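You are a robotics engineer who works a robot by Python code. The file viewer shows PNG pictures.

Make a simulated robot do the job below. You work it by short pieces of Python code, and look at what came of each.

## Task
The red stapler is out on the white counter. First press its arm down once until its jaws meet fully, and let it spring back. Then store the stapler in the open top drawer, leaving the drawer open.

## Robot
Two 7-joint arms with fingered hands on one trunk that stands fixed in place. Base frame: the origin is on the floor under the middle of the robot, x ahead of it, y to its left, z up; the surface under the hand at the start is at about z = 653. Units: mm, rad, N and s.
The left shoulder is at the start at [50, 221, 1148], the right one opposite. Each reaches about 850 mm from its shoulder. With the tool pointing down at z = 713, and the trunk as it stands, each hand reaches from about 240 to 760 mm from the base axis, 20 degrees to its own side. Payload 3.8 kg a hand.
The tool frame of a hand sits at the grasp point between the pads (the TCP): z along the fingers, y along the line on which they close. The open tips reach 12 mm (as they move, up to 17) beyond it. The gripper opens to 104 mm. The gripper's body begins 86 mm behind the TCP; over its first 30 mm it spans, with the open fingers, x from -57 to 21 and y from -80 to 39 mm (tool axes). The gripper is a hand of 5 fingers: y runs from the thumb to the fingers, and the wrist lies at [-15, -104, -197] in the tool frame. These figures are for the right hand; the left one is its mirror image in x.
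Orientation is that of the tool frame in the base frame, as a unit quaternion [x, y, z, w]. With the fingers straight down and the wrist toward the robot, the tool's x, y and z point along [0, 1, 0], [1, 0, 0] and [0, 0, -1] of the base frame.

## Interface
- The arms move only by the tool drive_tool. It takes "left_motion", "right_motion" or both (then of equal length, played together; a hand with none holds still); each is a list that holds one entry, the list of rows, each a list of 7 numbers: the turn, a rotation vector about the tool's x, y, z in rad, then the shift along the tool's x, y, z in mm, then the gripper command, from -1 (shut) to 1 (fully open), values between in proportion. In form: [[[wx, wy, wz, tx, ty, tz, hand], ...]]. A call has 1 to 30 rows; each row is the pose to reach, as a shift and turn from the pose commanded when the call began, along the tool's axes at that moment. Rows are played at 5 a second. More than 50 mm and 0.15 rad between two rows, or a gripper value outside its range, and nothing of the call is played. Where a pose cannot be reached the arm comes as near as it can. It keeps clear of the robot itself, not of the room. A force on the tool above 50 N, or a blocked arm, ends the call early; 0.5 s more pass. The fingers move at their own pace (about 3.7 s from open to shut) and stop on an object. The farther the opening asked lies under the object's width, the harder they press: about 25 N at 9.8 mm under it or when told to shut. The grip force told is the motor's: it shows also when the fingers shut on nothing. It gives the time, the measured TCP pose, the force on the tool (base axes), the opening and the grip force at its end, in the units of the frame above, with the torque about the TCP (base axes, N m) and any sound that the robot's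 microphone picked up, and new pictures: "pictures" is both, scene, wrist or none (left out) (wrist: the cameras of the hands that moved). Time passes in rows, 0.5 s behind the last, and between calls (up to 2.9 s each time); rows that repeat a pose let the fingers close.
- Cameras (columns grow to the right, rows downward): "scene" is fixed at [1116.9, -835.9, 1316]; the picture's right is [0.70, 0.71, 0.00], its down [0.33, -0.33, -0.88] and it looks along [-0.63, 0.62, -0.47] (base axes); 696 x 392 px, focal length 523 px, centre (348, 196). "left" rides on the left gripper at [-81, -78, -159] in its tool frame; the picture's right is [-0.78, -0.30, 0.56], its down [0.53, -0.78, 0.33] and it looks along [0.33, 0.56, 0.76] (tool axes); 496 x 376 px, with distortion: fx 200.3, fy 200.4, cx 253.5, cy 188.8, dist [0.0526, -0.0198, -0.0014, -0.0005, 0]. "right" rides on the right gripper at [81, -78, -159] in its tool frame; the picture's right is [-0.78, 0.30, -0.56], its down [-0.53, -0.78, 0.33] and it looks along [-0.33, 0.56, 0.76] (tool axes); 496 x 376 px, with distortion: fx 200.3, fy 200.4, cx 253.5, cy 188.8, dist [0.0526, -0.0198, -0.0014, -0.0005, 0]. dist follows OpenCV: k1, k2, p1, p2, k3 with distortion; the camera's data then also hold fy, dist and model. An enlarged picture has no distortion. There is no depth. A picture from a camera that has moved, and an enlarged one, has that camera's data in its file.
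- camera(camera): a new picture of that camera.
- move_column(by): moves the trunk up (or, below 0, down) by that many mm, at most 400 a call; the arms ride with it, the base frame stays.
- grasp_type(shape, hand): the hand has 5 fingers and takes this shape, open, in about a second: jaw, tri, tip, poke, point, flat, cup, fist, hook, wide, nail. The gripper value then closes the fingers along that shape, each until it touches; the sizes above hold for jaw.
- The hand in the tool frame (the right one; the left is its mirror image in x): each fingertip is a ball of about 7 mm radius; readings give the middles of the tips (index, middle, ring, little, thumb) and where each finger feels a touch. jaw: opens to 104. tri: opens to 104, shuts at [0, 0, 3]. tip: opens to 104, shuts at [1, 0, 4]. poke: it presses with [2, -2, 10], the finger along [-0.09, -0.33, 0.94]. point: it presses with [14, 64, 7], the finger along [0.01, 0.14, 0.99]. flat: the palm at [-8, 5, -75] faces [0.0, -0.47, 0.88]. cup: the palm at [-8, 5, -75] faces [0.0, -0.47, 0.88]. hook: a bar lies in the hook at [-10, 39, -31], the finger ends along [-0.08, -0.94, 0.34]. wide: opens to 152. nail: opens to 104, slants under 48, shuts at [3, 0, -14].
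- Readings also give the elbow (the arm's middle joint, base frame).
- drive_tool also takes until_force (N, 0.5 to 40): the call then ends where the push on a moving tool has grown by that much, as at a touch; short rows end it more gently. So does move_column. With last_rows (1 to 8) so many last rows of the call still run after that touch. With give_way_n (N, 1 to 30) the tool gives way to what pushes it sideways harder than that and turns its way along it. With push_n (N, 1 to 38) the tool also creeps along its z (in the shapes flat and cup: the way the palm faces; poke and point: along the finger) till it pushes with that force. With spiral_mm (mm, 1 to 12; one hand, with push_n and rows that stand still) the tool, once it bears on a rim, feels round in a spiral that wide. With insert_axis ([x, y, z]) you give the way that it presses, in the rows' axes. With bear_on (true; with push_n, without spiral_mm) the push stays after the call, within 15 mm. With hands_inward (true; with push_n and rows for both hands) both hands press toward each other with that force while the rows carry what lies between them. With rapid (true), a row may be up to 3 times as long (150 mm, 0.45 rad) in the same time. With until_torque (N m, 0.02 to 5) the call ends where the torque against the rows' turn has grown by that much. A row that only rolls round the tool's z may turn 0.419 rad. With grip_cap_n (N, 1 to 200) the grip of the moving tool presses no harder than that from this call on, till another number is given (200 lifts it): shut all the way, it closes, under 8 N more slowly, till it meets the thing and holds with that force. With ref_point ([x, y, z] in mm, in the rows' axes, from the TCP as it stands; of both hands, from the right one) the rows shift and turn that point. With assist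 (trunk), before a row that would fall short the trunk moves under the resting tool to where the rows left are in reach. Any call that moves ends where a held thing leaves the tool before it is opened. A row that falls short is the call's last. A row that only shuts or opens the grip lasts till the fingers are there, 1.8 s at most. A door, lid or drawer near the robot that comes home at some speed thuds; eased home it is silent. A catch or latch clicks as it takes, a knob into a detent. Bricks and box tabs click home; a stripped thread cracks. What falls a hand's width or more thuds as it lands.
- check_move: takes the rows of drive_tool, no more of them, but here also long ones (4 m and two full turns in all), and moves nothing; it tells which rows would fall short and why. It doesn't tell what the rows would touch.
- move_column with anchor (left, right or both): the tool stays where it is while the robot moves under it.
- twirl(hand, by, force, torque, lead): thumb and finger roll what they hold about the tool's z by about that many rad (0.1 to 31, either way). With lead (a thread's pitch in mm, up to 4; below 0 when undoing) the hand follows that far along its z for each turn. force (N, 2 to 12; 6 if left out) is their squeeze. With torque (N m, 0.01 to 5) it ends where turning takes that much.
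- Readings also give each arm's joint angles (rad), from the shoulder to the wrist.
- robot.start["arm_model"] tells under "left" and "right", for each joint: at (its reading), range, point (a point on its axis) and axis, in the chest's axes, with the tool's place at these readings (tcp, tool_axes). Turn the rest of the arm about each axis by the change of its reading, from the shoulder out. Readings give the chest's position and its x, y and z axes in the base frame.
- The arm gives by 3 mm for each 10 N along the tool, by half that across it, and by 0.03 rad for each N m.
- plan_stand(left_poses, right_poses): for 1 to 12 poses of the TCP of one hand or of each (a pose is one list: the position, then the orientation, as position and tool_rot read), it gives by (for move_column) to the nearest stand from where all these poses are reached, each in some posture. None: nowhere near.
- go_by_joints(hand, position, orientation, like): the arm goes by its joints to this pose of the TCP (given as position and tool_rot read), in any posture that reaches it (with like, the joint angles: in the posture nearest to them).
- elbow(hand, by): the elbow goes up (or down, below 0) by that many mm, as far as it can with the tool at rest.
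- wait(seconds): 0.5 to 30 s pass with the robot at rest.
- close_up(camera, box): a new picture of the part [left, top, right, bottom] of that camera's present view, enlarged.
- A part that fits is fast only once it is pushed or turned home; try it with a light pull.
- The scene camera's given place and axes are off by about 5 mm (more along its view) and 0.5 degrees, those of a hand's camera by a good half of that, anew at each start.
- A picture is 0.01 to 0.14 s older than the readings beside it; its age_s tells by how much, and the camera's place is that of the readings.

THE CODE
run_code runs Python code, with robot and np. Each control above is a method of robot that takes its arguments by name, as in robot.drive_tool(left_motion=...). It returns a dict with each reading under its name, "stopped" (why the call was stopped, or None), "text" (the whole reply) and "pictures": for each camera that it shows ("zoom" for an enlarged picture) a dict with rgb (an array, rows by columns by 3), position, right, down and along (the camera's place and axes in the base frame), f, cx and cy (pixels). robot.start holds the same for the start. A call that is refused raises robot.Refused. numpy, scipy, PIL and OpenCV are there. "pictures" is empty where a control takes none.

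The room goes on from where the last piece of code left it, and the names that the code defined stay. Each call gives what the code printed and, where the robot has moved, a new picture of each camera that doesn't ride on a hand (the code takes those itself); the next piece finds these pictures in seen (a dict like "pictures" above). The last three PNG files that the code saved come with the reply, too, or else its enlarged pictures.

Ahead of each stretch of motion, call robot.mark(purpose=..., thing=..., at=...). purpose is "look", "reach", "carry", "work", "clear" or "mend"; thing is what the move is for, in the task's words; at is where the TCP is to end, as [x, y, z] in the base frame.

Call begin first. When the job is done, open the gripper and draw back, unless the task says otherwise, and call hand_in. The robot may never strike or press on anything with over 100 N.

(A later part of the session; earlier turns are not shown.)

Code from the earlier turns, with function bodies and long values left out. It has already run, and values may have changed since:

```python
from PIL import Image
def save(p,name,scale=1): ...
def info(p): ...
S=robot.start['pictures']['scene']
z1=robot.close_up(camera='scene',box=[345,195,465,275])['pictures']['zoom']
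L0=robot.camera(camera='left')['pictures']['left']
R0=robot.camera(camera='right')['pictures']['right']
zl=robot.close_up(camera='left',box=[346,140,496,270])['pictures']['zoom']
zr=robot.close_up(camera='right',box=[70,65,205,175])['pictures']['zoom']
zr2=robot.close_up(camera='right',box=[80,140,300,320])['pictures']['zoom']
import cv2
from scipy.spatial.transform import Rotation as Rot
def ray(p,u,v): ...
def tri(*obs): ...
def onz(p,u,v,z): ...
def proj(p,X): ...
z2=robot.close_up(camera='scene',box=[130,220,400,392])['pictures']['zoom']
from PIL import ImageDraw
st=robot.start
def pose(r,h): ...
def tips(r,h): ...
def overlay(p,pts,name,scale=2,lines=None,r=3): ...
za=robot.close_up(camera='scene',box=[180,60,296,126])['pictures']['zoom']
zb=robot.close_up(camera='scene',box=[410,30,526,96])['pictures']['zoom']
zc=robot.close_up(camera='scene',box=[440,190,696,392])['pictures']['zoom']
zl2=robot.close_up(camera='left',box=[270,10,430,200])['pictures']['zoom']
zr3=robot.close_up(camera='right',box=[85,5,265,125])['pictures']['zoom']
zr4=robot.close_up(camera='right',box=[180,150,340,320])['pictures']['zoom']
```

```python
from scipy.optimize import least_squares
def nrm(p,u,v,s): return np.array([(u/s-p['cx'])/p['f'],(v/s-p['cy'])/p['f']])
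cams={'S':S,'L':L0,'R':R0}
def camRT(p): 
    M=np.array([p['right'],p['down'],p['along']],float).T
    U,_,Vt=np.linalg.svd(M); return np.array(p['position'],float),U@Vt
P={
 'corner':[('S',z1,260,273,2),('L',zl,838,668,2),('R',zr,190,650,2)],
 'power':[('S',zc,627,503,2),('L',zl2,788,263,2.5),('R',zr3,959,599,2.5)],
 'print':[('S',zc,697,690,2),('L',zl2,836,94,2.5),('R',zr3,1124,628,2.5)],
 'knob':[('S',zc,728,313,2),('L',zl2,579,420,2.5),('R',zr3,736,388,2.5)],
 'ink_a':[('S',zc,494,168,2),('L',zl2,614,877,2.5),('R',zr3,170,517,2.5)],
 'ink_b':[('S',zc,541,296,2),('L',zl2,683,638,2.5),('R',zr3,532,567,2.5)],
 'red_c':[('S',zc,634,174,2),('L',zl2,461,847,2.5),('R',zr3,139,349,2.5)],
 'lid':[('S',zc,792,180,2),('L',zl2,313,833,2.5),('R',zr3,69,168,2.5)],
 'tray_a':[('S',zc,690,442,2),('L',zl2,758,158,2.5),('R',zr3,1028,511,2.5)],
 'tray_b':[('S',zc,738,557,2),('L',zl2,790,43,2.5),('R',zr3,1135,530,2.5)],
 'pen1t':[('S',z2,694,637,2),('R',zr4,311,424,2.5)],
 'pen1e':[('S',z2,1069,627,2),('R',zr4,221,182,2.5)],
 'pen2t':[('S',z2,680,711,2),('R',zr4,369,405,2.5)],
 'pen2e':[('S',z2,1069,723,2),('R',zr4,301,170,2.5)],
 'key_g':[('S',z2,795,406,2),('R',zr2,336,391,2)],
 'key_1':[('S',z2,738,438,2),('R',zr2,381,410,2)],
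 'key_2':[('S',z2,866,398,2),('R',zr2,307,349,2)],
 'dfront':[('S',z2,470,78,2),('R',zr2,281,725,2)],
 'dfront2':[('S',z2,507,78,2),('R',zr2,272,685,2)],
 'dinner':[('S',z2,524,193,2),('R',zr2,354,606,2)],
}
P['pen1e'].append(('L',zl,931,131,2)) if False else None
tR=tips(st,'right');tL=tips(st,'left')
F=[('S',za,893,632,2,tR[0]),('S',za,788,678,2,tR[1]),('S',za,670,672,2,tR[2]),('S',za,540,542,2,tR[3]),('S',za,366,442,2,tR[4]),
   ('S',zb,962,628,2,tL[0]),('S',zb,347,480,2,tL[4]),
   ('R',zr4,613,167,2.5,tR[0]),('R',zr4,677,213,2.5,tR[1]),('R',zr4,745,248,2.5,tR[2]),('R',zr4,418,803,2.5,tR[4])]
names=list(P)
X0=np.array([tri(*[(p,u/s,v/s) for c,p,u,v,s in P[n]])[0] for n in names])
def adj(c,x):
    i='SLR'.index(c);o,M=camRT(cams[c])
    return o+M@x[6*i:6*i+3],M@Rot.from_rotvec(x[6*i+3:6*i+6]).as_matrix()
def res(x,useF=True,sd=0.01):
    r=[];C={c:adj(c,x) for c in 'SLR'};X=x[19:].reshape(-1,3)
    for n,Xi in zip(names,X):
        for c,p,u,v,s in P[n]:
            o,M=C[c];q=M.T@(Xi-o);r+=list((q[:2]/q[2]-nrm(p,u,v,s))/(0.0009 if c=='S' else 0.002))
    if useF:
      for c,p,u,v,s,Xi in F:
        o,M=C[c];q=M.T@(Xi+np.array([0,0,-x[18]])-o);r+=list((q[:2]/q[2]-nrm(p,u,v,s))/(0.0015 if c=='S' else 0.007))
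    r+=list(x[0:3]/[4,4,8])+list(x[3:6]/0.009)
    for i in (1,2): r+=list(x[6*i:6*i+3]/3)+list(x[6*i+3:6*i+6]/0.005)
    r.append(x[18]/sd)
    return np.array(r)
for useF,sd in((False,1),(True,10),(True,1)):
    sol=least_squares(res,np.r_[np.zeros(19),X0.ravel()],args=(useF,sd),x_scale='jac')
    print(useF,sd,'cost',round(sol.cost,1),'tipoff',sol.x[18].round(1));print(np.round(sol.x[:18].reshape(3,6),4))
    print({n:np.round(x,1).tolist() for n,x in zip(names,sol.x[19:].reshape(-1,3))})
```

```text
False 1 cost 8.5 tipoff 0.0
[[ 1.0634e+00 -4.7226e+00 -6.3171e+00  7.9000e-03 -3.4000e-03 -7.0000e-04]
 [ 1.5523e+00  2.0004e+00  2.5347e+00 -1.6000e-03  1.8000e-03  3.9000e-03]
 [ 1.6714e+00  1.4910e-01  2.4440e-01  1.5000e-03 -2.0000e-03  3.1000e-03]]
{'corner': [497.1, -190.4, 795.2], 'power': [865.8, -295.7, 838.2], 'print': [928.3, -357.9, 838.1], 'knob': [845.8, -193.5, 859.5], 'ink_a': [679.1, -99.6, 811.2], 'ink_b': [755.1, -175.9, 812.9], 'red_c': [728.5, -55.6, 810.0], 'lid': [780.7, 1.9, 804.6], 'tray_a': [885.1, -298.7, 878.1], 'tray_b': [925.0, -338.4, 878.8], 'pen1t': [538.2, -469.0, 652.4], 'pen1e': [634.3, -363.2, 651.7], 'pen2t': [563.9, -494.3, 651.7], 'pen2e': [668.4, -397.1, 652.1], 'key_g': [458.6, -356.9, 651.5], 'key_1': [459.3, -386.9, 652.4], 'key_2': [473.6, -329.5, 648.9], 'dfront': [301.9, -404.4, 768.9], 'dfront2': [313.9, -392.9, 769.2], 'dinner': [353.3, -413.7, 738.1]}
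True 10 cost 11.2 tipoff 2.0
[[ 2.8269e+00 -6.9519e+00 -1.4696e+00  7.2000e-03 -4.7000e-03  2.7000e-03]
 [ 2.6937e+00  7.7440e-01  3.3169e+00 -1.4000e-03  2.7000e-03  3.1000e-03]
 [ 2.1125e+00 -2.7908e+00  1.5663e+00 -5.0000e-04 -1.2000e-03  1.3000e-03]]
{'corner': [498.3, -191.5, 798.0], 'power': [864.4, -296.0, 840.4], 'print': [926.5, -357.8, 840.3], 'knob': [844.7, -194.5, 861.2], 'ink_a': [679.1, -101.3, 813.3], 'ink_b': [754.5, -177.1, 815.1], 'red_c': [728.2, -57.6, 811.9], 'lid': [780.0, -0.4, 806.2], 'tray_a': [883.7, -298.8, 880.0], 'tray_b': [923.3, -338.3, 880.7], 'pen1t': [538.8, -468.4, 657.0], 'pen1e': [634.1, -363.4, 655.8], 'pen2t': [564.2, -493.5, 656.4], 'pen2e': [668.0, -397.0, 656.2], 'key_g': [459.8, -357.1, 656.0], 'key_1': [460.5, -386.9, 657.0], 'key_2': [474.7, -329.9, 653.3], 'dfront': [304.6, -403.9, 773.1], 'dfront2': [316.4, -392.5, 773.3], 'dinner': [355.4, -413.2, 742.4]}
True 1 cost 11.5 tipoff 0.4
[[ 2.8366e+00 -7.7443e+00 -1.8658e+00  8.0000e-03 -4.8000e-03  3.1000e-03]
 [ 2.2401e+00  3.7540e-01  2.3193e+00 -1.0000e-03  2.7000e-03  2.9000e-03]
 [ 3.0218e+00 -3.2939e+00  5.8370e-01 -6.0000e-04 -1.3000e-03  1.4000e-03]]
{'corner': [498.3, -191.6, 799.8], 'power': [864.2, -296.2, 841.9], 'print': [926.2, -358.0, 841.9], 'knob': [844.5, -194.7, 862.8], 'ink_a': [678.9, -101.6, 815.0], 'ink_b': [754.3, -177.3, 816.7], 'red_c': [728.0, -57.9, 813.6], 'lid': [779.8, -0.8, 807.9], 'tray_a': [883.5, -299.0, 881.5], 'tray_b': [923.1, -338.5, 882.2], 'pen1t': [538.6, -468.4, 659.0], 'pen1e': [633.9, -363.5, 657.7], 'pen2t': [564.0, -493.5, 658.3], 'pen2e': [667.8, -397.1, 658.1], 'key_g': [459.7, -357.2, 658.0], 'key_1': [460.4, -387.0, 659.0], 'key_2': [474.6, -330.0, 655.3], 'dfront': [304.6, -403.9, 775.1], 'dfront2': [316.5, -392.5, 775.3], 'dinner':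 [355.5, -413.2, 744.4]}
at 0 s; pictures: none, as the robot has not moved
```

```python
XS=sol.x.copy()
def fix(p,c):
    i='SLR'.index(c);o,M=camRT(p)
    o2=o+M@XS[6*i:6*i+3];M2=M@Rot.from_rotvec(XS[6*i+3:6*i+6]).as_matrix()
    q=dict(p);q.update(position=o2,right=M2[:,0],down=M2[:,1],along=M2[:,2]);return q
Z1,Z2,ZC,ZL,ZR,ZR2=fix(z1,'S'),fix(z2,'S'),fix(zc,'S'),fix(zl,'L'),fix(zr,'R'),fix(zr2,'R')
c0=np.array([498.3,-191.6,0])
e1=onz(ZC,105/2,780/2,800);e2=onz(ZC,940/2,126/2,800);print(e1,e2,np.degrees(np.arctan2(*(e1-c0)[1::-1])),np.degrees(np.arctan2(*(e2-c0)[1::-1])))
th=np.radians(45.2);A=np.array([np.cos(th),np.sin(th),0]);B=np.array([np.sin(th),-np.cos(th),0]);Zv=np.array([0,0,1.])
def ab(X): X=np.array(X)-c0;return np.round([X@A,X@B,X[2]],1)
def W(a,b,z): return c0+a*A+b*B+z*Zv
for n,x in zip(names,XS[19:].reshape(-1,3)): print(n,ab(x))
print('floor corner',ab(onz(Z2,548/2,360/2,653)))
for n,u,v,z in [('floor far front',772,405,653),('floor far back',655,65,653),('er1',587,133,663),('er2',648,112,663),('er3',659,132,663),('er4',600,154,663),('n1',624,238,663),('n2',700,213,663),('n3',735,296,663),('n4',661,325,663),('ring',420,315,655),('ring',402,305,655),('far wall top',727,60,744),('far wall top',835,360,744)]:
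    print(n,ab(onz(ZR2,u/2,v/2,z)))
print('stapler base scene')
for u,v,z in [(330,556,800),(1050,568,800),(280,490,806),(1090,500,806),(865,513,810),(1043,516,810),(855,436,810),(1030,436,810)]: print(u,v,ab(onz(Z1,u/2,v/2,z)))
print('left')
for u,v,z in [(255,292,802),(835,397,802),(226,260,806)]: print(u,v,ab(onz(ZL,u/2,v/2,z)))
print('right')
for u,v,z in [(378,215,804),(463,585,804),(530,613,801),(596,575,806)]: print(u,v,ab(onz(ZR,u/2,v/2,z)))
```

```text
[ 793.8 -488.2  800. ] [802.4 113.6 800. ] -45.10644364964699 45.10343884620365
corner [0.000e+00 1.000e-01 7.998e+02]
power [183.6 333.3 841.9]
print [183.5 420.9 841.9]
knob [241.7 247.8 862.8]
ink_a [191.2  64.7 815. ]
ink_b [190.5 171.6 816.7]
red_c [256.7  68.8 813.6]
lid [333.7  65.3 807.9]
tray_a [195.2 349.  881.5]
tray_b [195.1 404.9 882.2]
pen1t [-168.   223.7  659. ]
pen1e [-26.4 217.4 657.7]
pen2t [-167.9  259.4  658.3]
pen2e [-26.4 265.1 658.1]
key_g [-144.7   89.3  658. ]
key_1 [-165.3  110.8  659. ]
key_2 [-114.9   80.7  655.3]
dfront [-287.1   12.2  775.1]
dfront2 [-270.7   12.6  775.3]
dinner [-257.9   54.8  744.4]
floor corner [-258.2   51.8  653. ]
floor far front [-257.7  399.3  653. ]
floor far back [ 53.6 404.9 653. ]
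er1 [ -4.2 311.4 663. ]
er2 [  6.8 373.9 663. ]
er3 [-12.2 377.7 663. ]
er4 [-23.3 316.4 663. ]
n1 [-94.3 312.2 663. ]
n2 [-88.3 389.3 663. ]
n3 [-163.5  394.2  663. ]
n4 [-167.6  318.3  663. ]
ring [-111.9  150.6  655. ]
ring [-102.4  141.4  655. ]
far wall top [ 11.5 406.6 744. ]
far wall top [-238.   402.1  744. ]
stapler base scene
330 556 [ 11.2 102.6 800. ]
1050 568 [142.5 107.1 800. ]
280 490 [  2.2  89.7 806. ]
1090 500 [151.5  93.7 806. ]
865 513 [108.5 104.  810. ]
1043 516 [140.8 105.1 810. ]
855 436 [109.8  77.8 810. ]
1030 436 [142.5  77.9 810. ]
left
255 292 [141.6  73.  802. ]
835 397 [  8.5  68.6 802. ]
226 260 [151.5  81.4 806. ]
right
378 215 [143.   73.3 804. ]
463 585 [ 12.7  68.  804. ]
530 613 [  3.5  84.6 801. ]
596 575 [ 12.6 105.1 806. ]
at 0 s; pictures: none, as the robot has not moved
```

```python
def onb(p,u,v,b):
    o,d=ray(p,u,v);t=(b-(o-c0)@B)/(d@B);return ab(o+t*d)
def ona(p,u,v,a):
    o,d=ray(p,u,v);t=(a-(o-c0)@A)/(d@A);return ab(o+t*d)
print('top silhouette (far shoulder, b~78..80)')
for u,v in [(320,282),(450,254),(600,228),(750,212),(850,208),(950,213),(1020,219),(1055,234),(1075,275)]: print(onb(Z1,u/2,v/2,79),onb(Z1,u/2,v/2,88))
print('red lower edge near side')
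for u,v in [(330,415),(480,399),(650,378),(850,360),(1030,347)]: print(onb(Z1,u/2,v/2,104))
print('highlight near')
for u,v in [(330,357),(480,326),(650,301),(850,291),(1030,290)]: print(onb(Z1,u/2,v/2,101))
print('magazine')
for u,v in [(1066,391),(1066,348),(620,426),(483,433)]: print(onb(Z1,u/2,v/2,99))
print('hinge block',onb(Z1,320/2,500/2,99),onb(Z1,478/2,503/2,99),'base top',onb(Z1,700/2,525/2,105))
print('left cam: far silhouette of red (b~102), near lower edge (b~72)')
for u,v in [(285,137),(400,143),(550,164),(700,190),(900,230)]: print(onb(ZL,u/2,v/2,100))
for u,v in [(260,236),(400,268),(550,299),(700,331),(860,359)]: print(onb(ZL,u/2,v/2,72))
print('right cam: far silhouette / near edge at z')
for u,v,z in [(518,130,858),(555,240,860),(580,360,857),(608,535,843),(403,120,850),(420,260,847),(450,390,840),(483,540,832)]: print(ab(onz(ZR,u/2,v/2,z)))
print('front of red',[ab(tri((Z1,1075/2,275/2),(ZL,238/2,195/2))[0])], 'rear',ab(tri((Z1,294/2,335/2),(ZL,920/2,280/2))[0]))
```

```text
top silhouette (far shoulder, b~78..80)
[  9.5  79.  844.4] [  9.2  88.  849.7]
[ 33.2  79.  850.2] [ 32.6  88.  855.5]
[ 60.5  79.  855.7] [ 59.6  88.  860.8]
[ 87.7  79.  858.9] [ 86.5  88.  864.1]
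[105.8  79.  859.7] [104.5  88.  864.9]
[124.1  79.  858.6] [122.5  88.  863.8]
[137.   79.  857.3] [135.2  88.  862.5]
[143.6  79.  854.2] [141.8  88.  859.4]
[147.9  79.  845.5] [146.1  88.  850.8]
red lower edge near side
[ 10.7 104.  831.3]
[ 37.7 104.  834.6]
[ 68.2 104.  838.9]
[103.9 104.  842.6]
[135.9 104.  845.3]
highlight near
[ 10.7 101.  841.7]
[ 37.5 101.  848.1]
[ 67.8 101.  853.2]
[103.5 101.  855.2]
[135.6 101.  855.3]
magazine
[144.1  99.  832.9]
[143.4  99.  842. ]
[ 63.7  99.  825.7]
[ 38.8  99.  824.2]
hinge block [  9.3  99.  809.8] [ 38.3  99.  809.1] base top [ 78.5 105.  808.1]
left cam: far silhouette of red (b~102), near lower edge (b~72)
[134.5 100.  867.1]
[107.3 100.  869.1]
[ 75.2 100.  863.3]
[ 45.8 100.  855. ]
[  9.2 100.  841.7]
[135.6  72.  858.8]
[102.1  72.  847.2]
[ 69.   72.  838.4]
[ 38.4  72.  829.5]
[  9.4  72.  825.4]
right cam: far silhouette / near edge at z
[134.2 104.8 858. ]
[ 94.2 105.1 860. ]
[ 55.6 102.8 857. ]
[  6.3 100.4 843. ]
[139.6  76.4 850. ]
[ 93.7  71.1 847. ]
[ 55.8  70.9 840. ]
[ 12.1  70.3 832. ]
front of red [array([145.7,  87.4, 850.3])] rear [  4.4  89.  839.1]
at 0 s; pictures: none, as the robot has not moved
```

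```python
from scipy.spatial.transform import Slerp
Rdown=Rot.from_matrix(np.array([[0,1,0],[1,0,0],[0,0,-1.]]).T)
def yaw(d): return Rot.from_euler('z',d,degrees=True)*Rdown
fd=np.array([-0.09,-0.33,0.94]);fd/=np.linalg.norm(fd)
ax=np.cross(fd,[0,0,1]);Rf=Rot.from_rotvec(ax/np.linalg.norm(ax)*np.arccos(fd[2]))
Rpress=yaw(0)*Rf;print(Rpress.apply(fd),Rpress.apply([-15,-104,-197]),Rpress.apply([81,-78,-159]))
Rgrasp=yaw(-44.8-1.7)
Rplace=yaw(-44.8)
def rows(p0,R0_,wps):
    return [[*map(float,(R0_.inv()*R).as_rotvec()),*map(float,R0_.inv().apply(np.array(p)-p0)),float(g)] for p,R,g in wps]
p0,Rc=pose(st,'right')
tipo=np.array([2,-2,10.])
def pk(a,b,z): return W(a,b,z)-Rpress.apply(tipo)
wps=[(pk(127,90,890),Rpress,1),(pk(131,90,830),Rpress,1),(pk(120,90,895),Rpress,1),(W(80,88.5,890),Rgrasp,1),(W(80,88.5,847),Rgrasp,1),(W(70,88.5,885),Rgrasp,1),(W(-140,183,860),Rplace,1),(W(-140,183,700),Rplace,1),(W(-140,183,900),Rplace,1)]
print(robot.check_move(right_motion=[rows(p0,Rc,wps)])['text'])
```

```text
[ 2.76912243e-16  4.99714716e-17 -1.00000000e+00] [-162.92568563  -31.07064153  149.46516717] [-127.31729014   67.54982996  130.97071468]
every row is in reach
right fingertips at the last pose, as now bent (base frame): [[574.0, -457.0, 897.0], [563.0, -470.0, 896.0], [551.0, -482.0, 900.0], [539.0, -491.0, 919.0], [487.0, -379.0, 898.0]]
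at 0 s; pictures: scene
```

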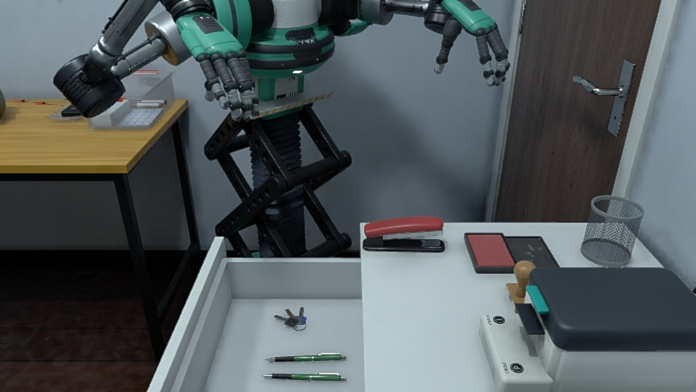

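```python
robot.mark(purpose='reach',thing="red stapler's arm",at=pk(127,90,885).round(0).tolist())
r=robot.grasp_type(shape='poke',hand='right');print(r['text'])
q=fix(robot.close_up(camera='scene',box=[130,10,330,130])['pictures']['zoom'],'S');overlay(q,tips(r,'right'),'a.png')
q=fix(robot.camera(camera='right')['pictures']['right'],'R');overlay(q,tips(r,'right'),'b.png')
```

```text
t: 1.6
left_position: [585.5, -8.7, 1075.7]
left_tool_rot: [0.707, 0.708, 0.0, -0.001]
left_contact_force: [0.1, -0.4, 0.7]
left_torque: [0.02, 0.03, 0.0]
left_width: 103.9
left_gripper_force: 0.1
left_shape: jaw
left_fingertips: [[-5.9, 57.8, 3.0], [11.2, 58.6, 3.7], [27.5, 60.1, -0.2], [42.6, 57.0, -18.5], [0.6, -58.8, 2.6]]
left_joint angles: [1.616, 0.251, -1.079, 1.482, 0.829, -1.714, 0.993]
left_elbow: [340.7, 265.7, 1138.5]
right_position: [411.7, -402.7, 1071.5]
right_tool_rot: [0.707, 0.707, 0.0, 0.0]
right_contact_force: [-0.1, 0.3, -0.5]
right_torque: [0.0, 0.03, 0.0]
right_width: 0.0
right_gripper_force: 0.0
right_shape: poke
right_fingertips: [[0.6, 6.3, 5.6], [-9.2, -3.3, -44.5], [-25.8, -6.6, -52.6], [-38.2, -8.7, -56.1], [10.7, 0.6, -37.8]]
right_joint angles: [0.12, 1.176, 0.648, 2.162, 1.283, -1.695, 0.332]
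right_elbow: [71.7, -498.1, 1054.7]
trunk travel left (down, up): [-226.0, 231.0]
chest position: [10.7, -0.3, 1154.6]
chest axes: [[0.9901, 0.0, -0.1401], [0.0, 1.0, 0.0001], [0.1401, -0.0001, 0.9901]]
at 2 s; pictures: scene, a.png, b.png
```

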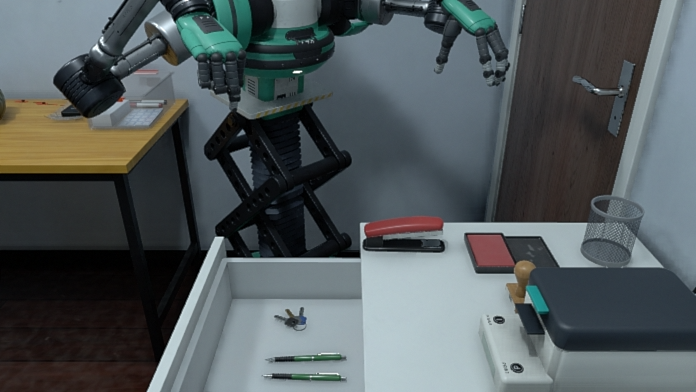

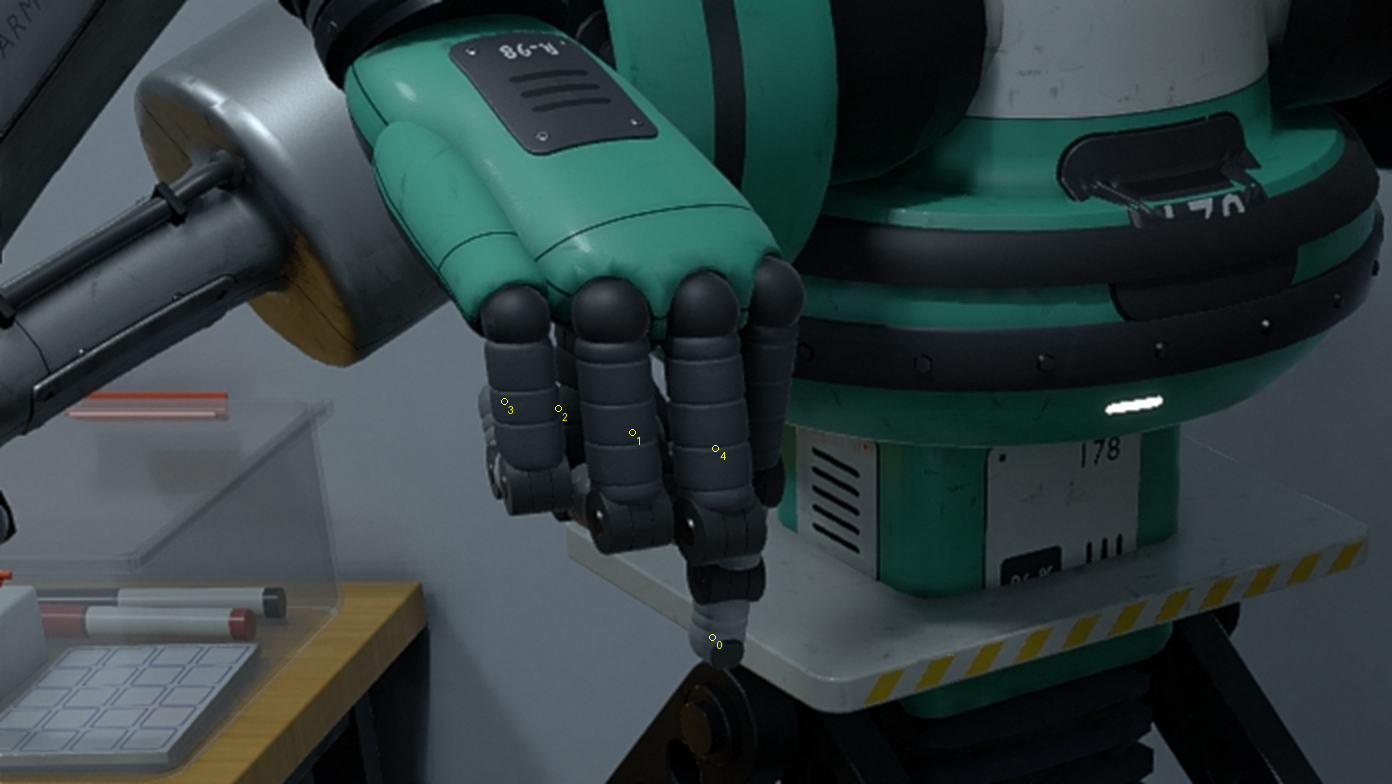

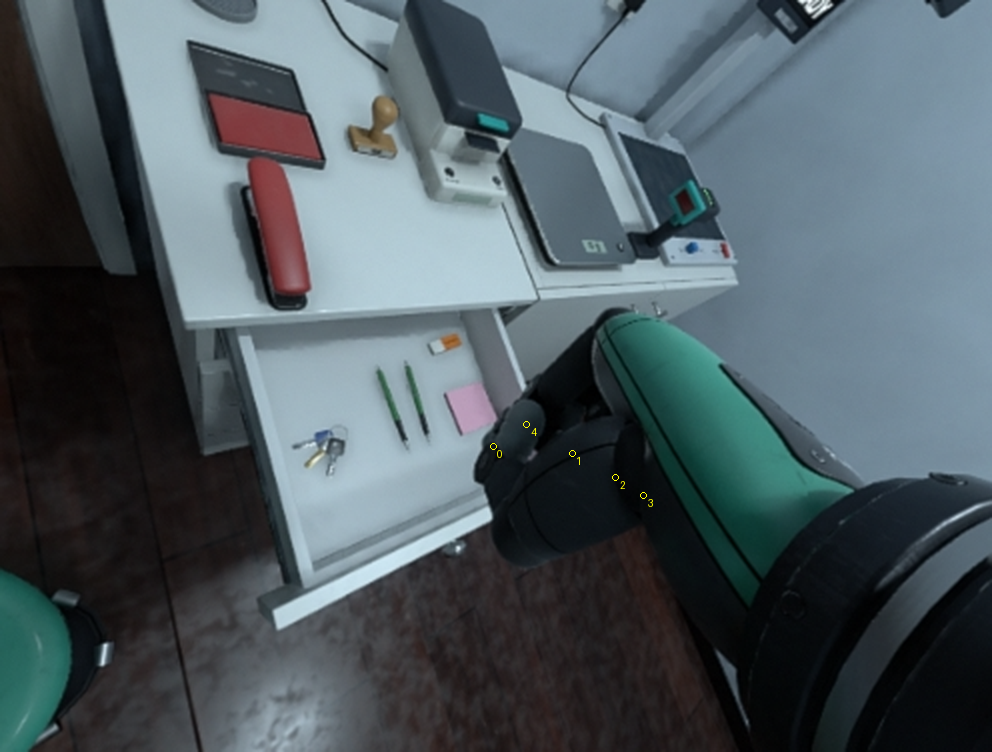

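```python
CMD=[p0.copy(),Rc]
def ease(n):
    t=np.arange(1,n+1)/n;return 0.35*t+0.65*(3*t*t-2*t**3)
def seg(pa,Ra,pb,Rb,n,ga,gb=None,ctrl=None):
    gb=ga if gb is None else gb;sl=Slerp([0,1],Rot.concatenate([Ra,Rb]));out=[]
    for s in ease(n):
        s=min(s,1.0)
        p=pa+(pb-pa)*s if ctrl is None else (1-s)**2*pa+2*s*(1-s)*ctrl+s*s*pb
        out.append((p,sl(s),ga+(gb-ga)*s))
    return out
def show(r):
    print('\n'.join(l for l in r['text'].split('\n') if not l.startswith(('left_','chest','trunk'))))
    print('tcp ab',ab(r['right_position']),'tips ab',[ab(t).tolist() for t in tips(r,'right')],'left',r['left_position'],r['left_contact_force'])
def go(wps,**kw):
    r=robot.drive_tool(right_motion=[rows(CMD[0],CMD[1],wps)],**kw)
    if r['stopped'] is None and 'push_n' not in kw: CMD[:]=[np.array(wps[-1][0],float),wps[-1][1]]
    else: CMD[:]=list(pose(r,'right'))
    show(r);return r
tc=np.array([1.5,3.5,4.5])
hov=W(127,90,892)-Rpress.apply(tc)
mid=(CMD[0]+hov)/2+np.array([40,30,20])
r=go(seg(CMD[0],CMD[1],hov,Rpress,13,1,ctrl=mid),pictures='wrist')
q=fix(robot.close_up(camera='scene',box=[335,170,485,265])['pictures']['zoom'],'S');overlay(q,tips(r,'right')[:1],'a.png');Qs=q
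Qr=fix(r['pictures']['right'],'R');overlay(Qr,[tips(r,'right')[0],W(127,90,862),W(100,89,862),W(70,88,859),W(146,90,850)],'b.png')
Ql=fix(robot.close_up(camera='left',box=[346,140,496,270])['pictures']['zoom'],'L');overlay(Ql,[tips(r,'right')[0],W(127,90,862)],'c.png')
```

```text
t: 4.8
right_position: [646.5, -167.7, 893.9]
right_tool_rot: [0.696, 0.697, 0.148, 0.085]
right_contact_force: [0.3, -0.2, 0.0]
right_torque: [0.02, 0.06, 0.03]
right_width: 0.0
right_gripper_force: 0.1
right_shape: poke
right_fingertips: [[3.6, -0.7, 2.8], [-8.9, -3.7, -47.3], [-25.0, -7.6, -56.3], [-36.5, -8.9, -61.9], [6.0, -4.6, -40.4]]
right_joint angles: [-1.031, 2.461, 0.752, 1.742, 0.487, -0.646, 1.892]
right_elbow: [279.1, -387.4, 1220.2]
right joints allow a turn about the tool's z of: [0.524, -1.571]
tcp ab [121.4  88.3 893.9] tips ab [[124.2, 85.7, 891.4], [99.0, 84.2, 936.5], [82.6, 91.5, 942.3], [72.1, 97.9, 946.1], [110.8, 74.1, 931.0]] left [585.4, -9.1, 1075.7] [0.3, -0.7, -0.4]
at 5 s; pictures: scene, a.png, b.png, c.png
```

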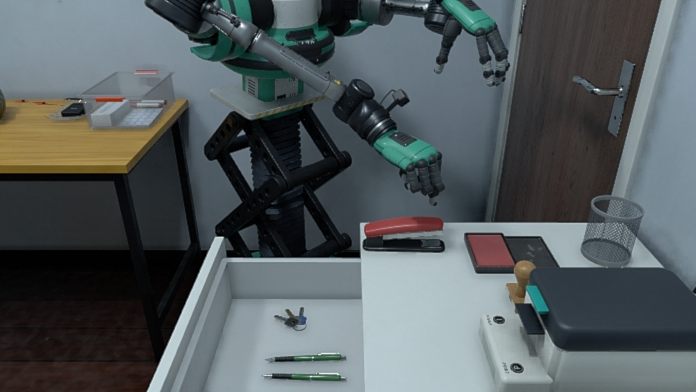

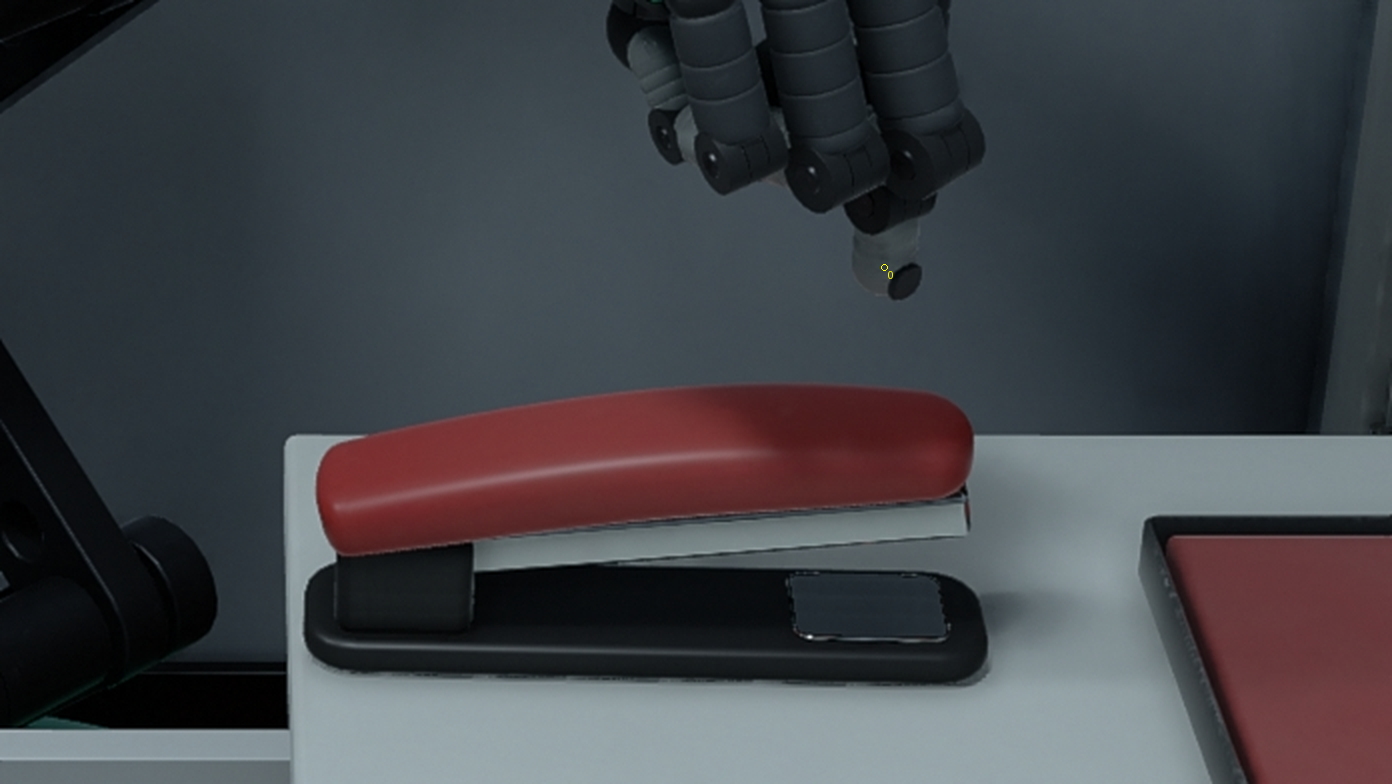

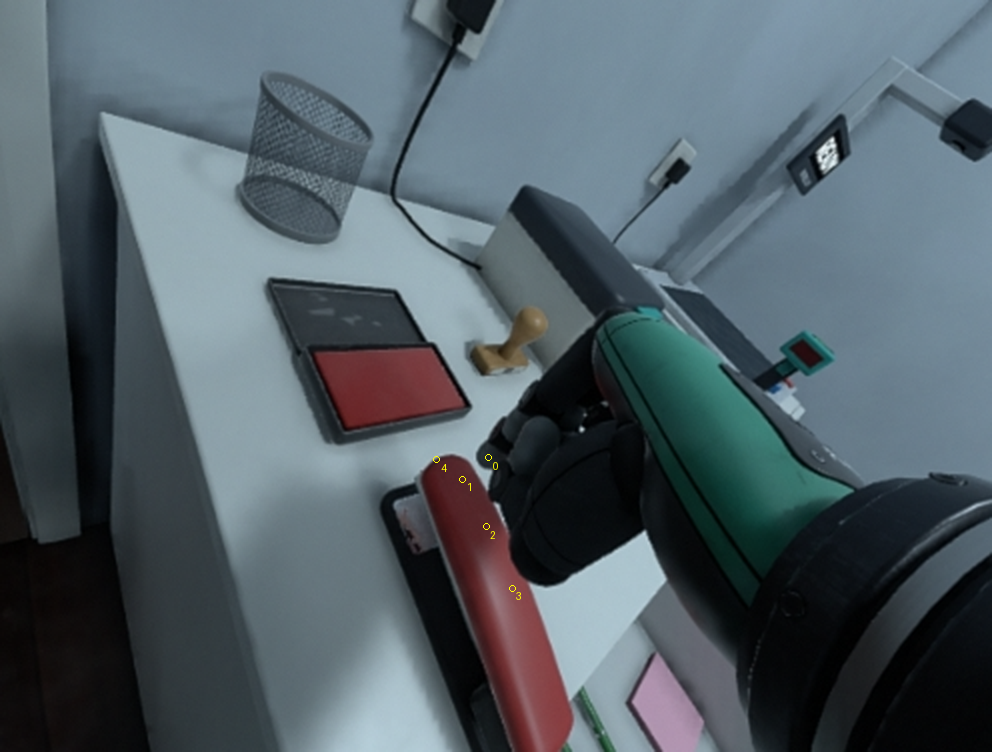

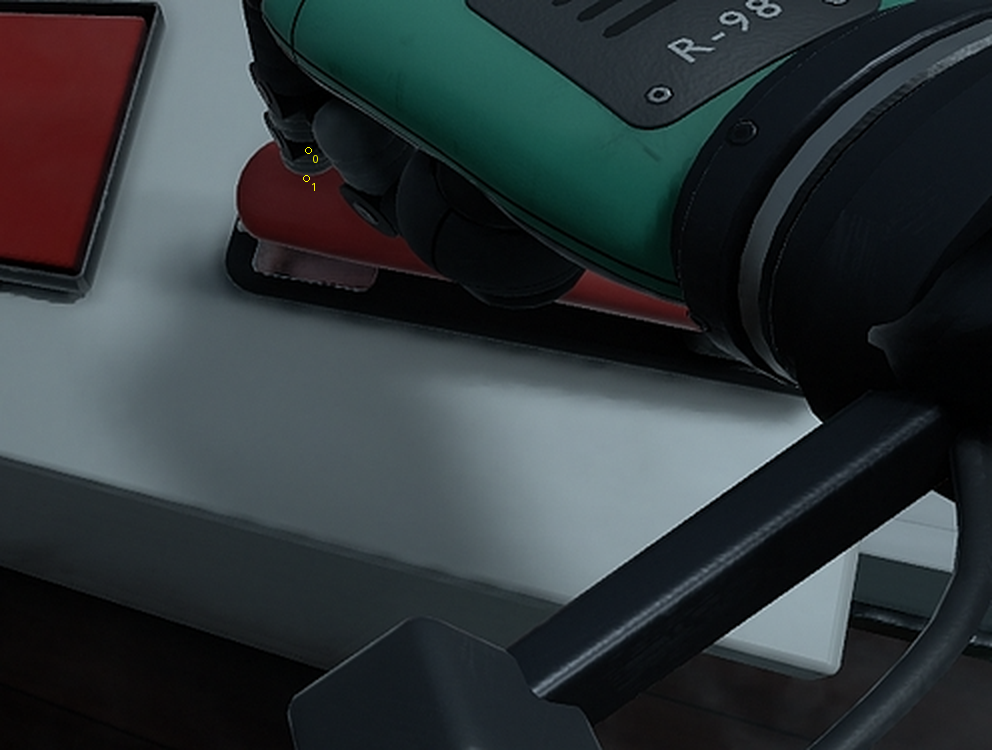

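```python
tc=np.array([3.6,-0.7,2.8])
def pk(a,b,z): return W(a,b,z)-Rpress.apply(tc)
path=[(124.5,88,886.5),(124.8,89.5,881.5),(125,90,876.5),(125,90,872)]
for z in np.arange(868,850,-4): path.append((125+(869-z)*0.24,90.1,z))
for z in np.arange(849,826,-2): path.append((129.4+(849-z)*0.06,90.2,z))
wps=[(pk(*p),Rpress,1) for p in path]
chk=robot.check_move(right_motion=[rows(CMD[0],CMD[1],wps)]);print(len(wps),chk['text'])
if 'every row is in reach' in chk['text']:
    robot.mark(purpose='work',thing="red stapler's arm",at=pk(129.5,90,846).round(0).tolist())
    r=go(wps,until_force=28,pictures='wrist')
    q=fix(robot.close_up(camera='scene',box=[345,195,465,275])['pictures']['zoom'],'S');overlay(q,tips(r,'right')[:1],'a.png');Qs=q
    Qr=fix(robot.close_up(camera='right',box=[170,190,310,330])['pictures']['zoom'],'R');overlay(Qr,None,'b.png')
```

```text
21 every row is in reach
right fingertips at the last pose, as now bent (base frame): [[654.0, -164.0, 827.0], [634.0, -180.0, 872.0], [629.0, -197.0, 878.0], [625.0, -209.0, 882.0], [636.0, -165.0, 867.0]]
t: 9.3
right_position: [655.0, -167.0, 847.5]
right_tool_rot: [0.694, 0.696, 0.158, 0.094]
right_contact_force: [0.6, -0.8, 28.4]
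right_torque: [-0.04, -0.1, -0.04]
right_width: 0.0
right_gripper_force: 0.1
right_shape: poke
right_fingertips: [[2.9, -0.7, 1.9], [-8.9, -3.7, -47.3], [-25.0, -7.6, -56.3], [-36.5, -8.9, -61.9], [6.0, -4.6, -40.4]]
right_touch: [[-1.2, -0.7, 8.4], -, -, -, -]
right_joint angles: [-1.14, 2.55, 0.693, 1.634, 0.284, -0.621, 2.122]
right_elbow: [300.3, -367.7, 1197.3]
right joints allow a turn about the tool's z of: [0.0, -0.524]
heard: thud
tcp ab [127.9  93.9 847.5] tips ab [[130.0, 91.7, 845.7], [104.6, 89.0, 889.5], [88.1, 96.2, 895.1], [77.6, 102.5, 898.9], [116.5, 79.0, 884.1]] left [582.5, -9.1, 1078.2] [0.0, 1.1, 0.7]
at 9 s; pictures: scene, a.png, b.png
```

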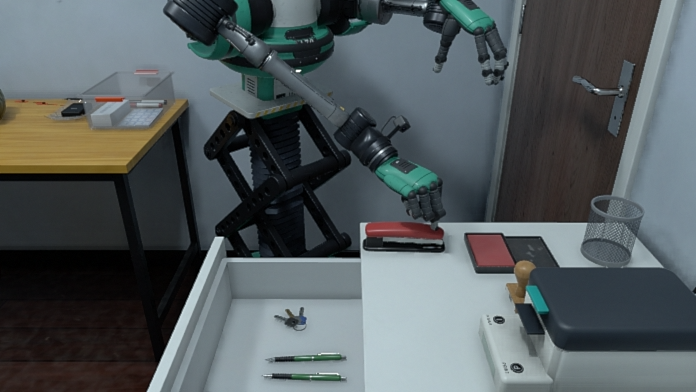

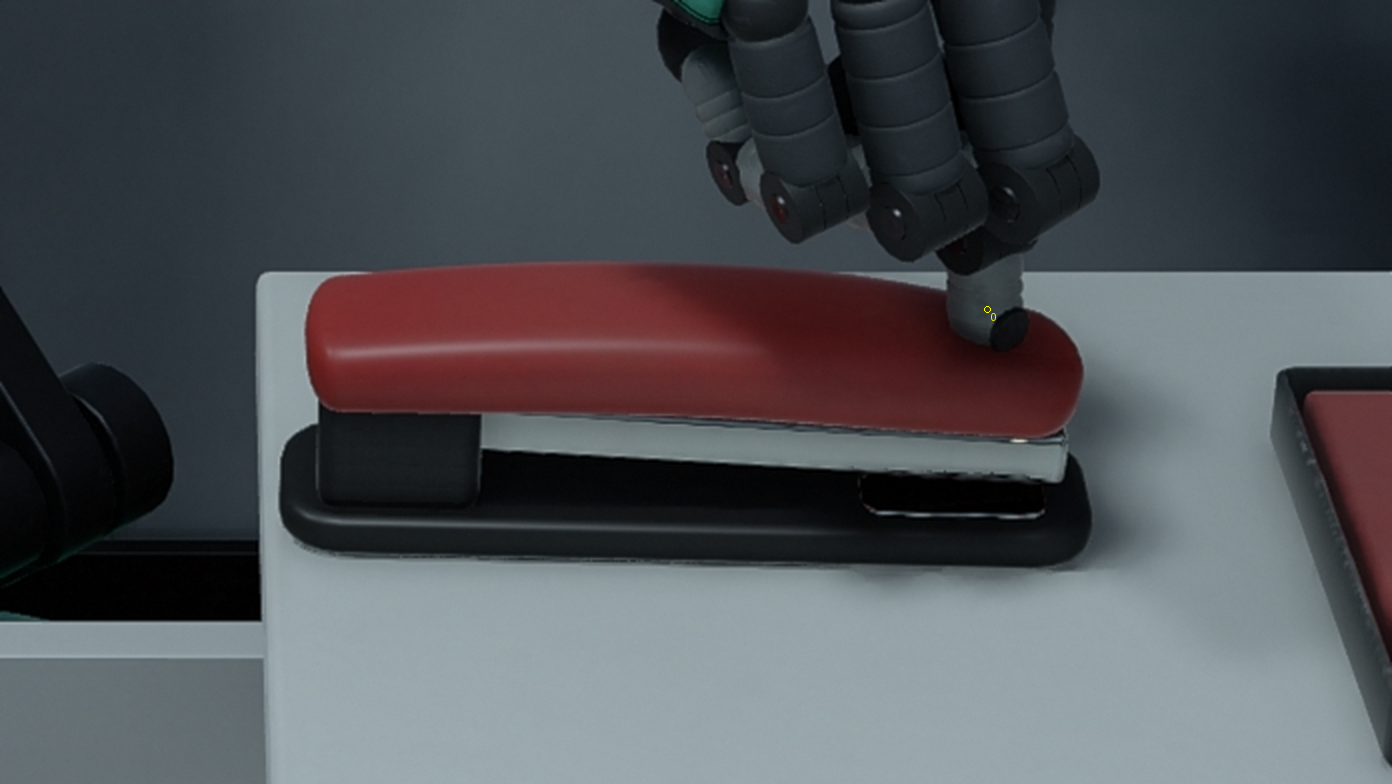

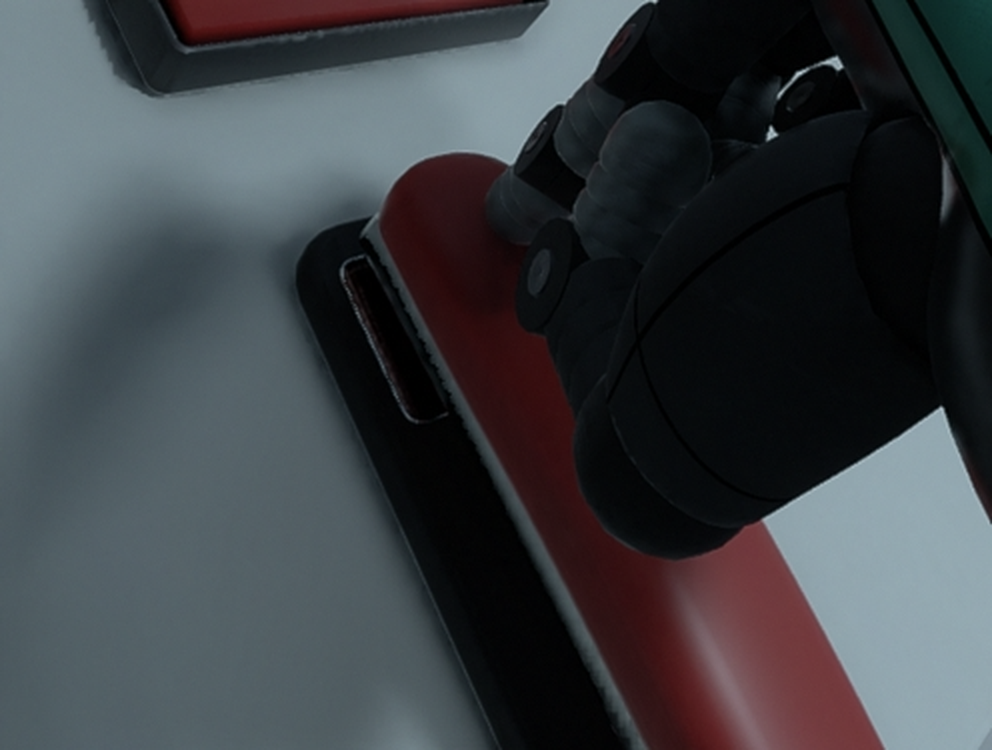

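```python
print(r['stopped'], r['chest position'], r['chest axes'])
q1=fix(robot.close_up(camera='scene',box=[405,222,455,258])['pictures']['zoom'],'S')
q2=fix(robot.close_up(camera='right',box=[195,215,255,275])['pictures']['zoom'],'R')
q3=fix(robot.close_up(camera='left',box=[360,155,420,205])['pictures']['zoom'],'L')
def gam(p,g=0.55):
    q=dict(p);q['rgb']=(255*(np.asarray(p['rgb'])/255.)**g).astype('uint8');return q
overlay(gam(q1),None,'a.png');overlay(gam(q2),None,'b.png');overlay(gam(q3),None,'c.png')
for b in (99,101,103): print(onb(Qs,1058/2,482/2,b),onb(Z1,1064/2,391/2,b))
```

```text
None [7.5, 1.2, 1154.5] [[0.9907, 0.0, -0.1361], [0.0, 1.0, -0.0006], [0.1361, 0.0006, 0.9907]]
[144.2  99.  813.4] [143.8  99.  832.9]
[143.8 101.  814.7] [143.3 101.  834.2]
[143.4 103.  816. ] [142.9 103.  835.4]
at 9 s; pictures: a.png, b.png, c.png
```

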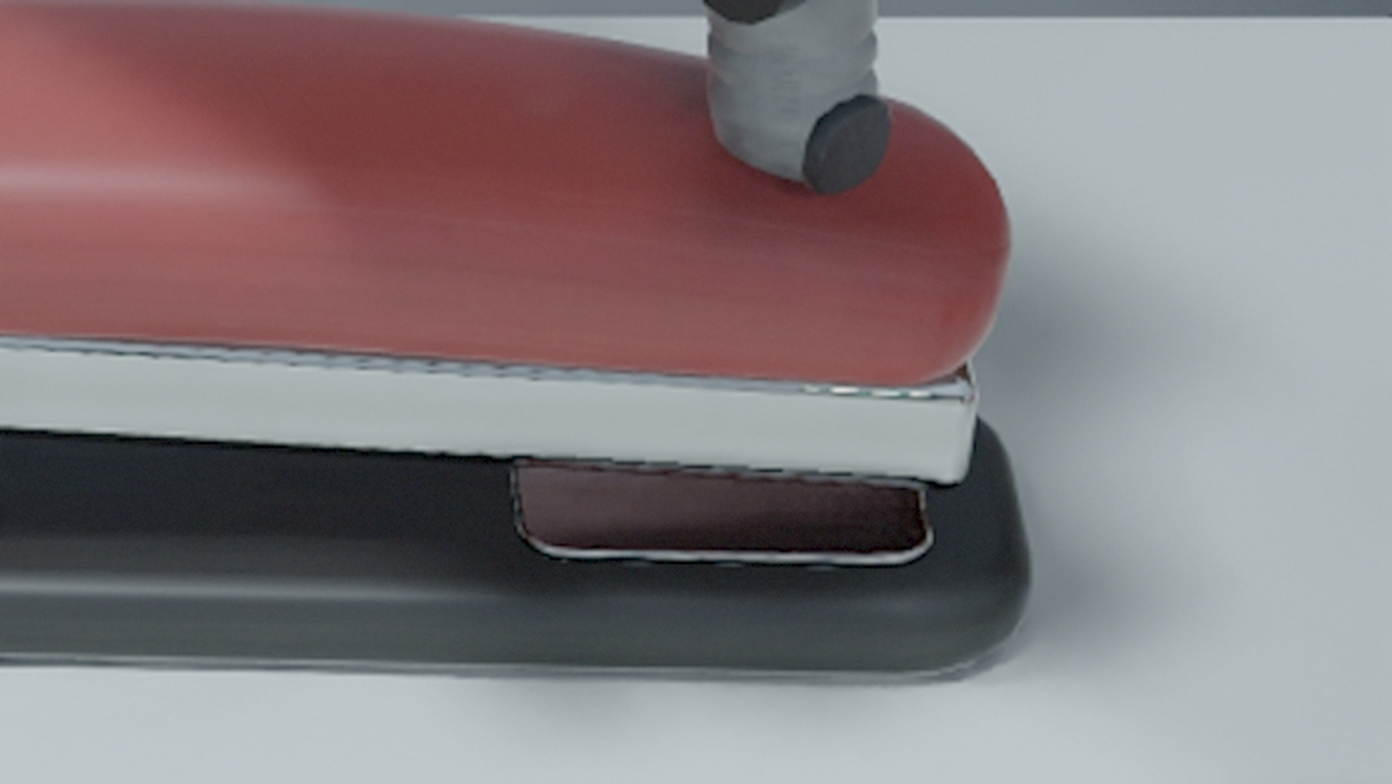

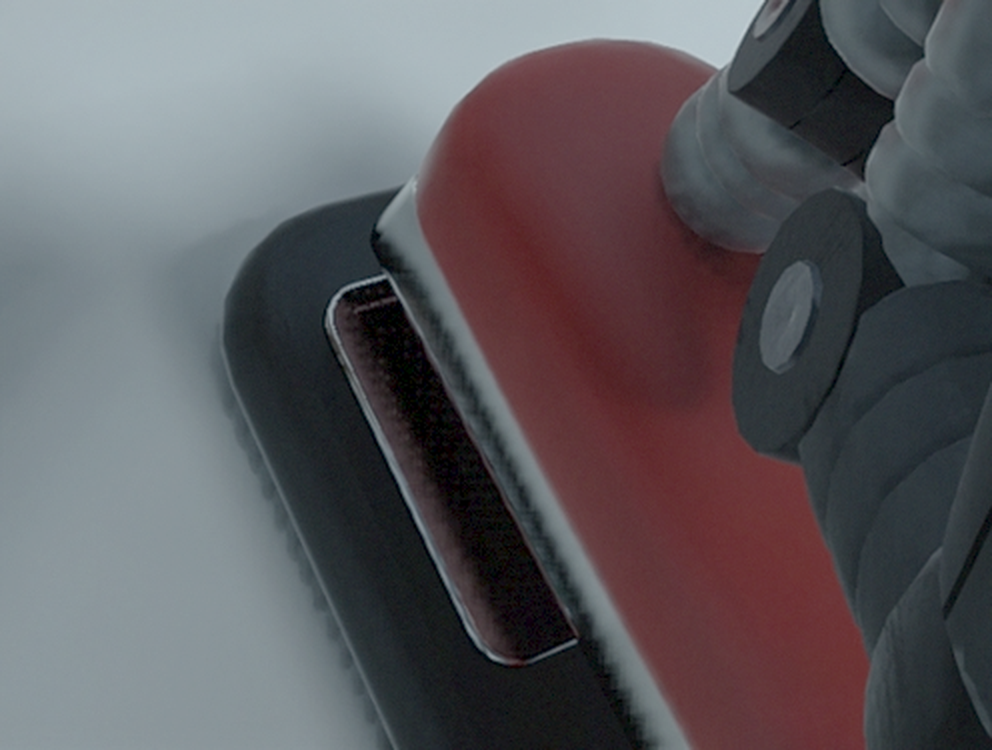

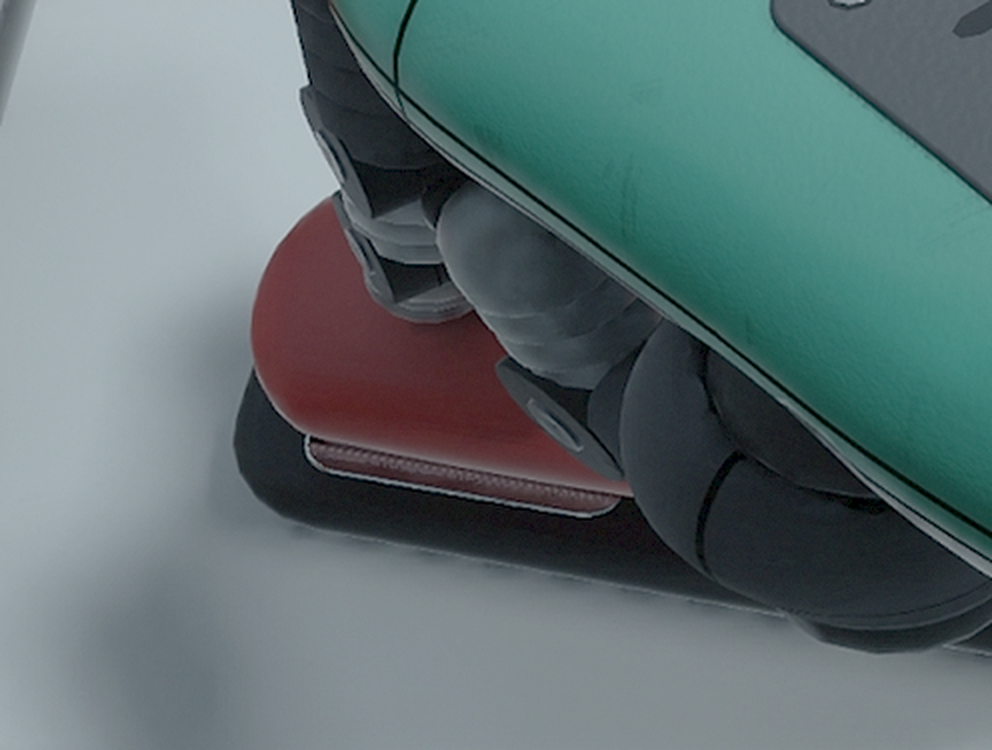

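```python
def line(p,u,v,sgn):
    a=onb(p,u/2,v/2,90.3+sgn*8);b=onb(p,u/2,v/2,90.3+sgn*14);return a,b
print('anvil S',line(q1,880,561,1));print('anvil R',line(q2,345,365,-1));print('anvil L',line(q3,340,474,-1))
print('mag S',line(q1,880,482,1));print('mag R',line(q2,412,322,-1))
print('mag front S',line(q1,955,487,1));print('mag front R',line(q2,373,248,-1))
```

```text
anvil S (array([138.7,  98.3, 805.3]), array([137.5, 104.3, 809.3]))
anvil R (array([140. ,  82.3, 803.7]), array([137.5,  76.3, 812. ]))
anvil L (array([141. ,  82.3, 796. ]), array([138.5,  76.3, 813.5]))
mag S (array([138.1,  98.3, 813.1]), array([136.9, 104.3, 816.9]))
mag R (array([138.3,  82.3, 814.3]), array([135.8,  76.3, 822.1]))
mag front S (array([144.3,  98.3, 812.6]), array([143.1, 104.3, 816.4]))
mag front R (array([145.3,  82.3, 814.3]), array([142.5,  76.3, 822.1]))
at 9 s; pictures: none, as the robot has not moved
```

```python
path=[(130.7+0.1*i,90.2-0.15*i,827-1.5*i) for i in range(1,7)]
wps=[(pk(*p),Rpress,1) for p in path]
chk=robot.check_move(right_motion=[rows(CMD[0],CMD[1],wps)]);print(len(wps),chk['text'])
if 'every row is in reach' in chk['text']:
    robot.mark(purpose='work',thing="red stapler's arm",at=pk(130.5,90,841).round(0).tolist())
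    r=go(wps,until_force=14)
    print(r['stopped'])
    q1b=fix(robot.close_up(camera='scene',box=[405,222,455,258])['pictures']['zoom'],'S')
    q2b=fix(robot.close_up(camera='right',box=[195,215,255,275])['pictures']['zoom'],'R')
    overlay(gam(q1b),None,'a.png');overlay(gam(q2b),None,'b.png')
```

```text
6 right hand would fall short: row 2, 3, 4, 5, 6 (row 2: joint 1, 2 at its end (1 is at the shoulder); short by 4.0 mm and 0.0 rad; another posture of the arm reaches the last pose; with assist the robot looks for a place from which the rows are in reach)
right fingertips at the last pose, as now bent (base frame): [[653.0, -163.0, 819.0], [634.0, -179.0, 863.0], [629.0, -196.0, 869.0], [625.0, -208.0, 872.0], [636.0, -164.0, 858.0]]
at 9 s; pictures: scene
```

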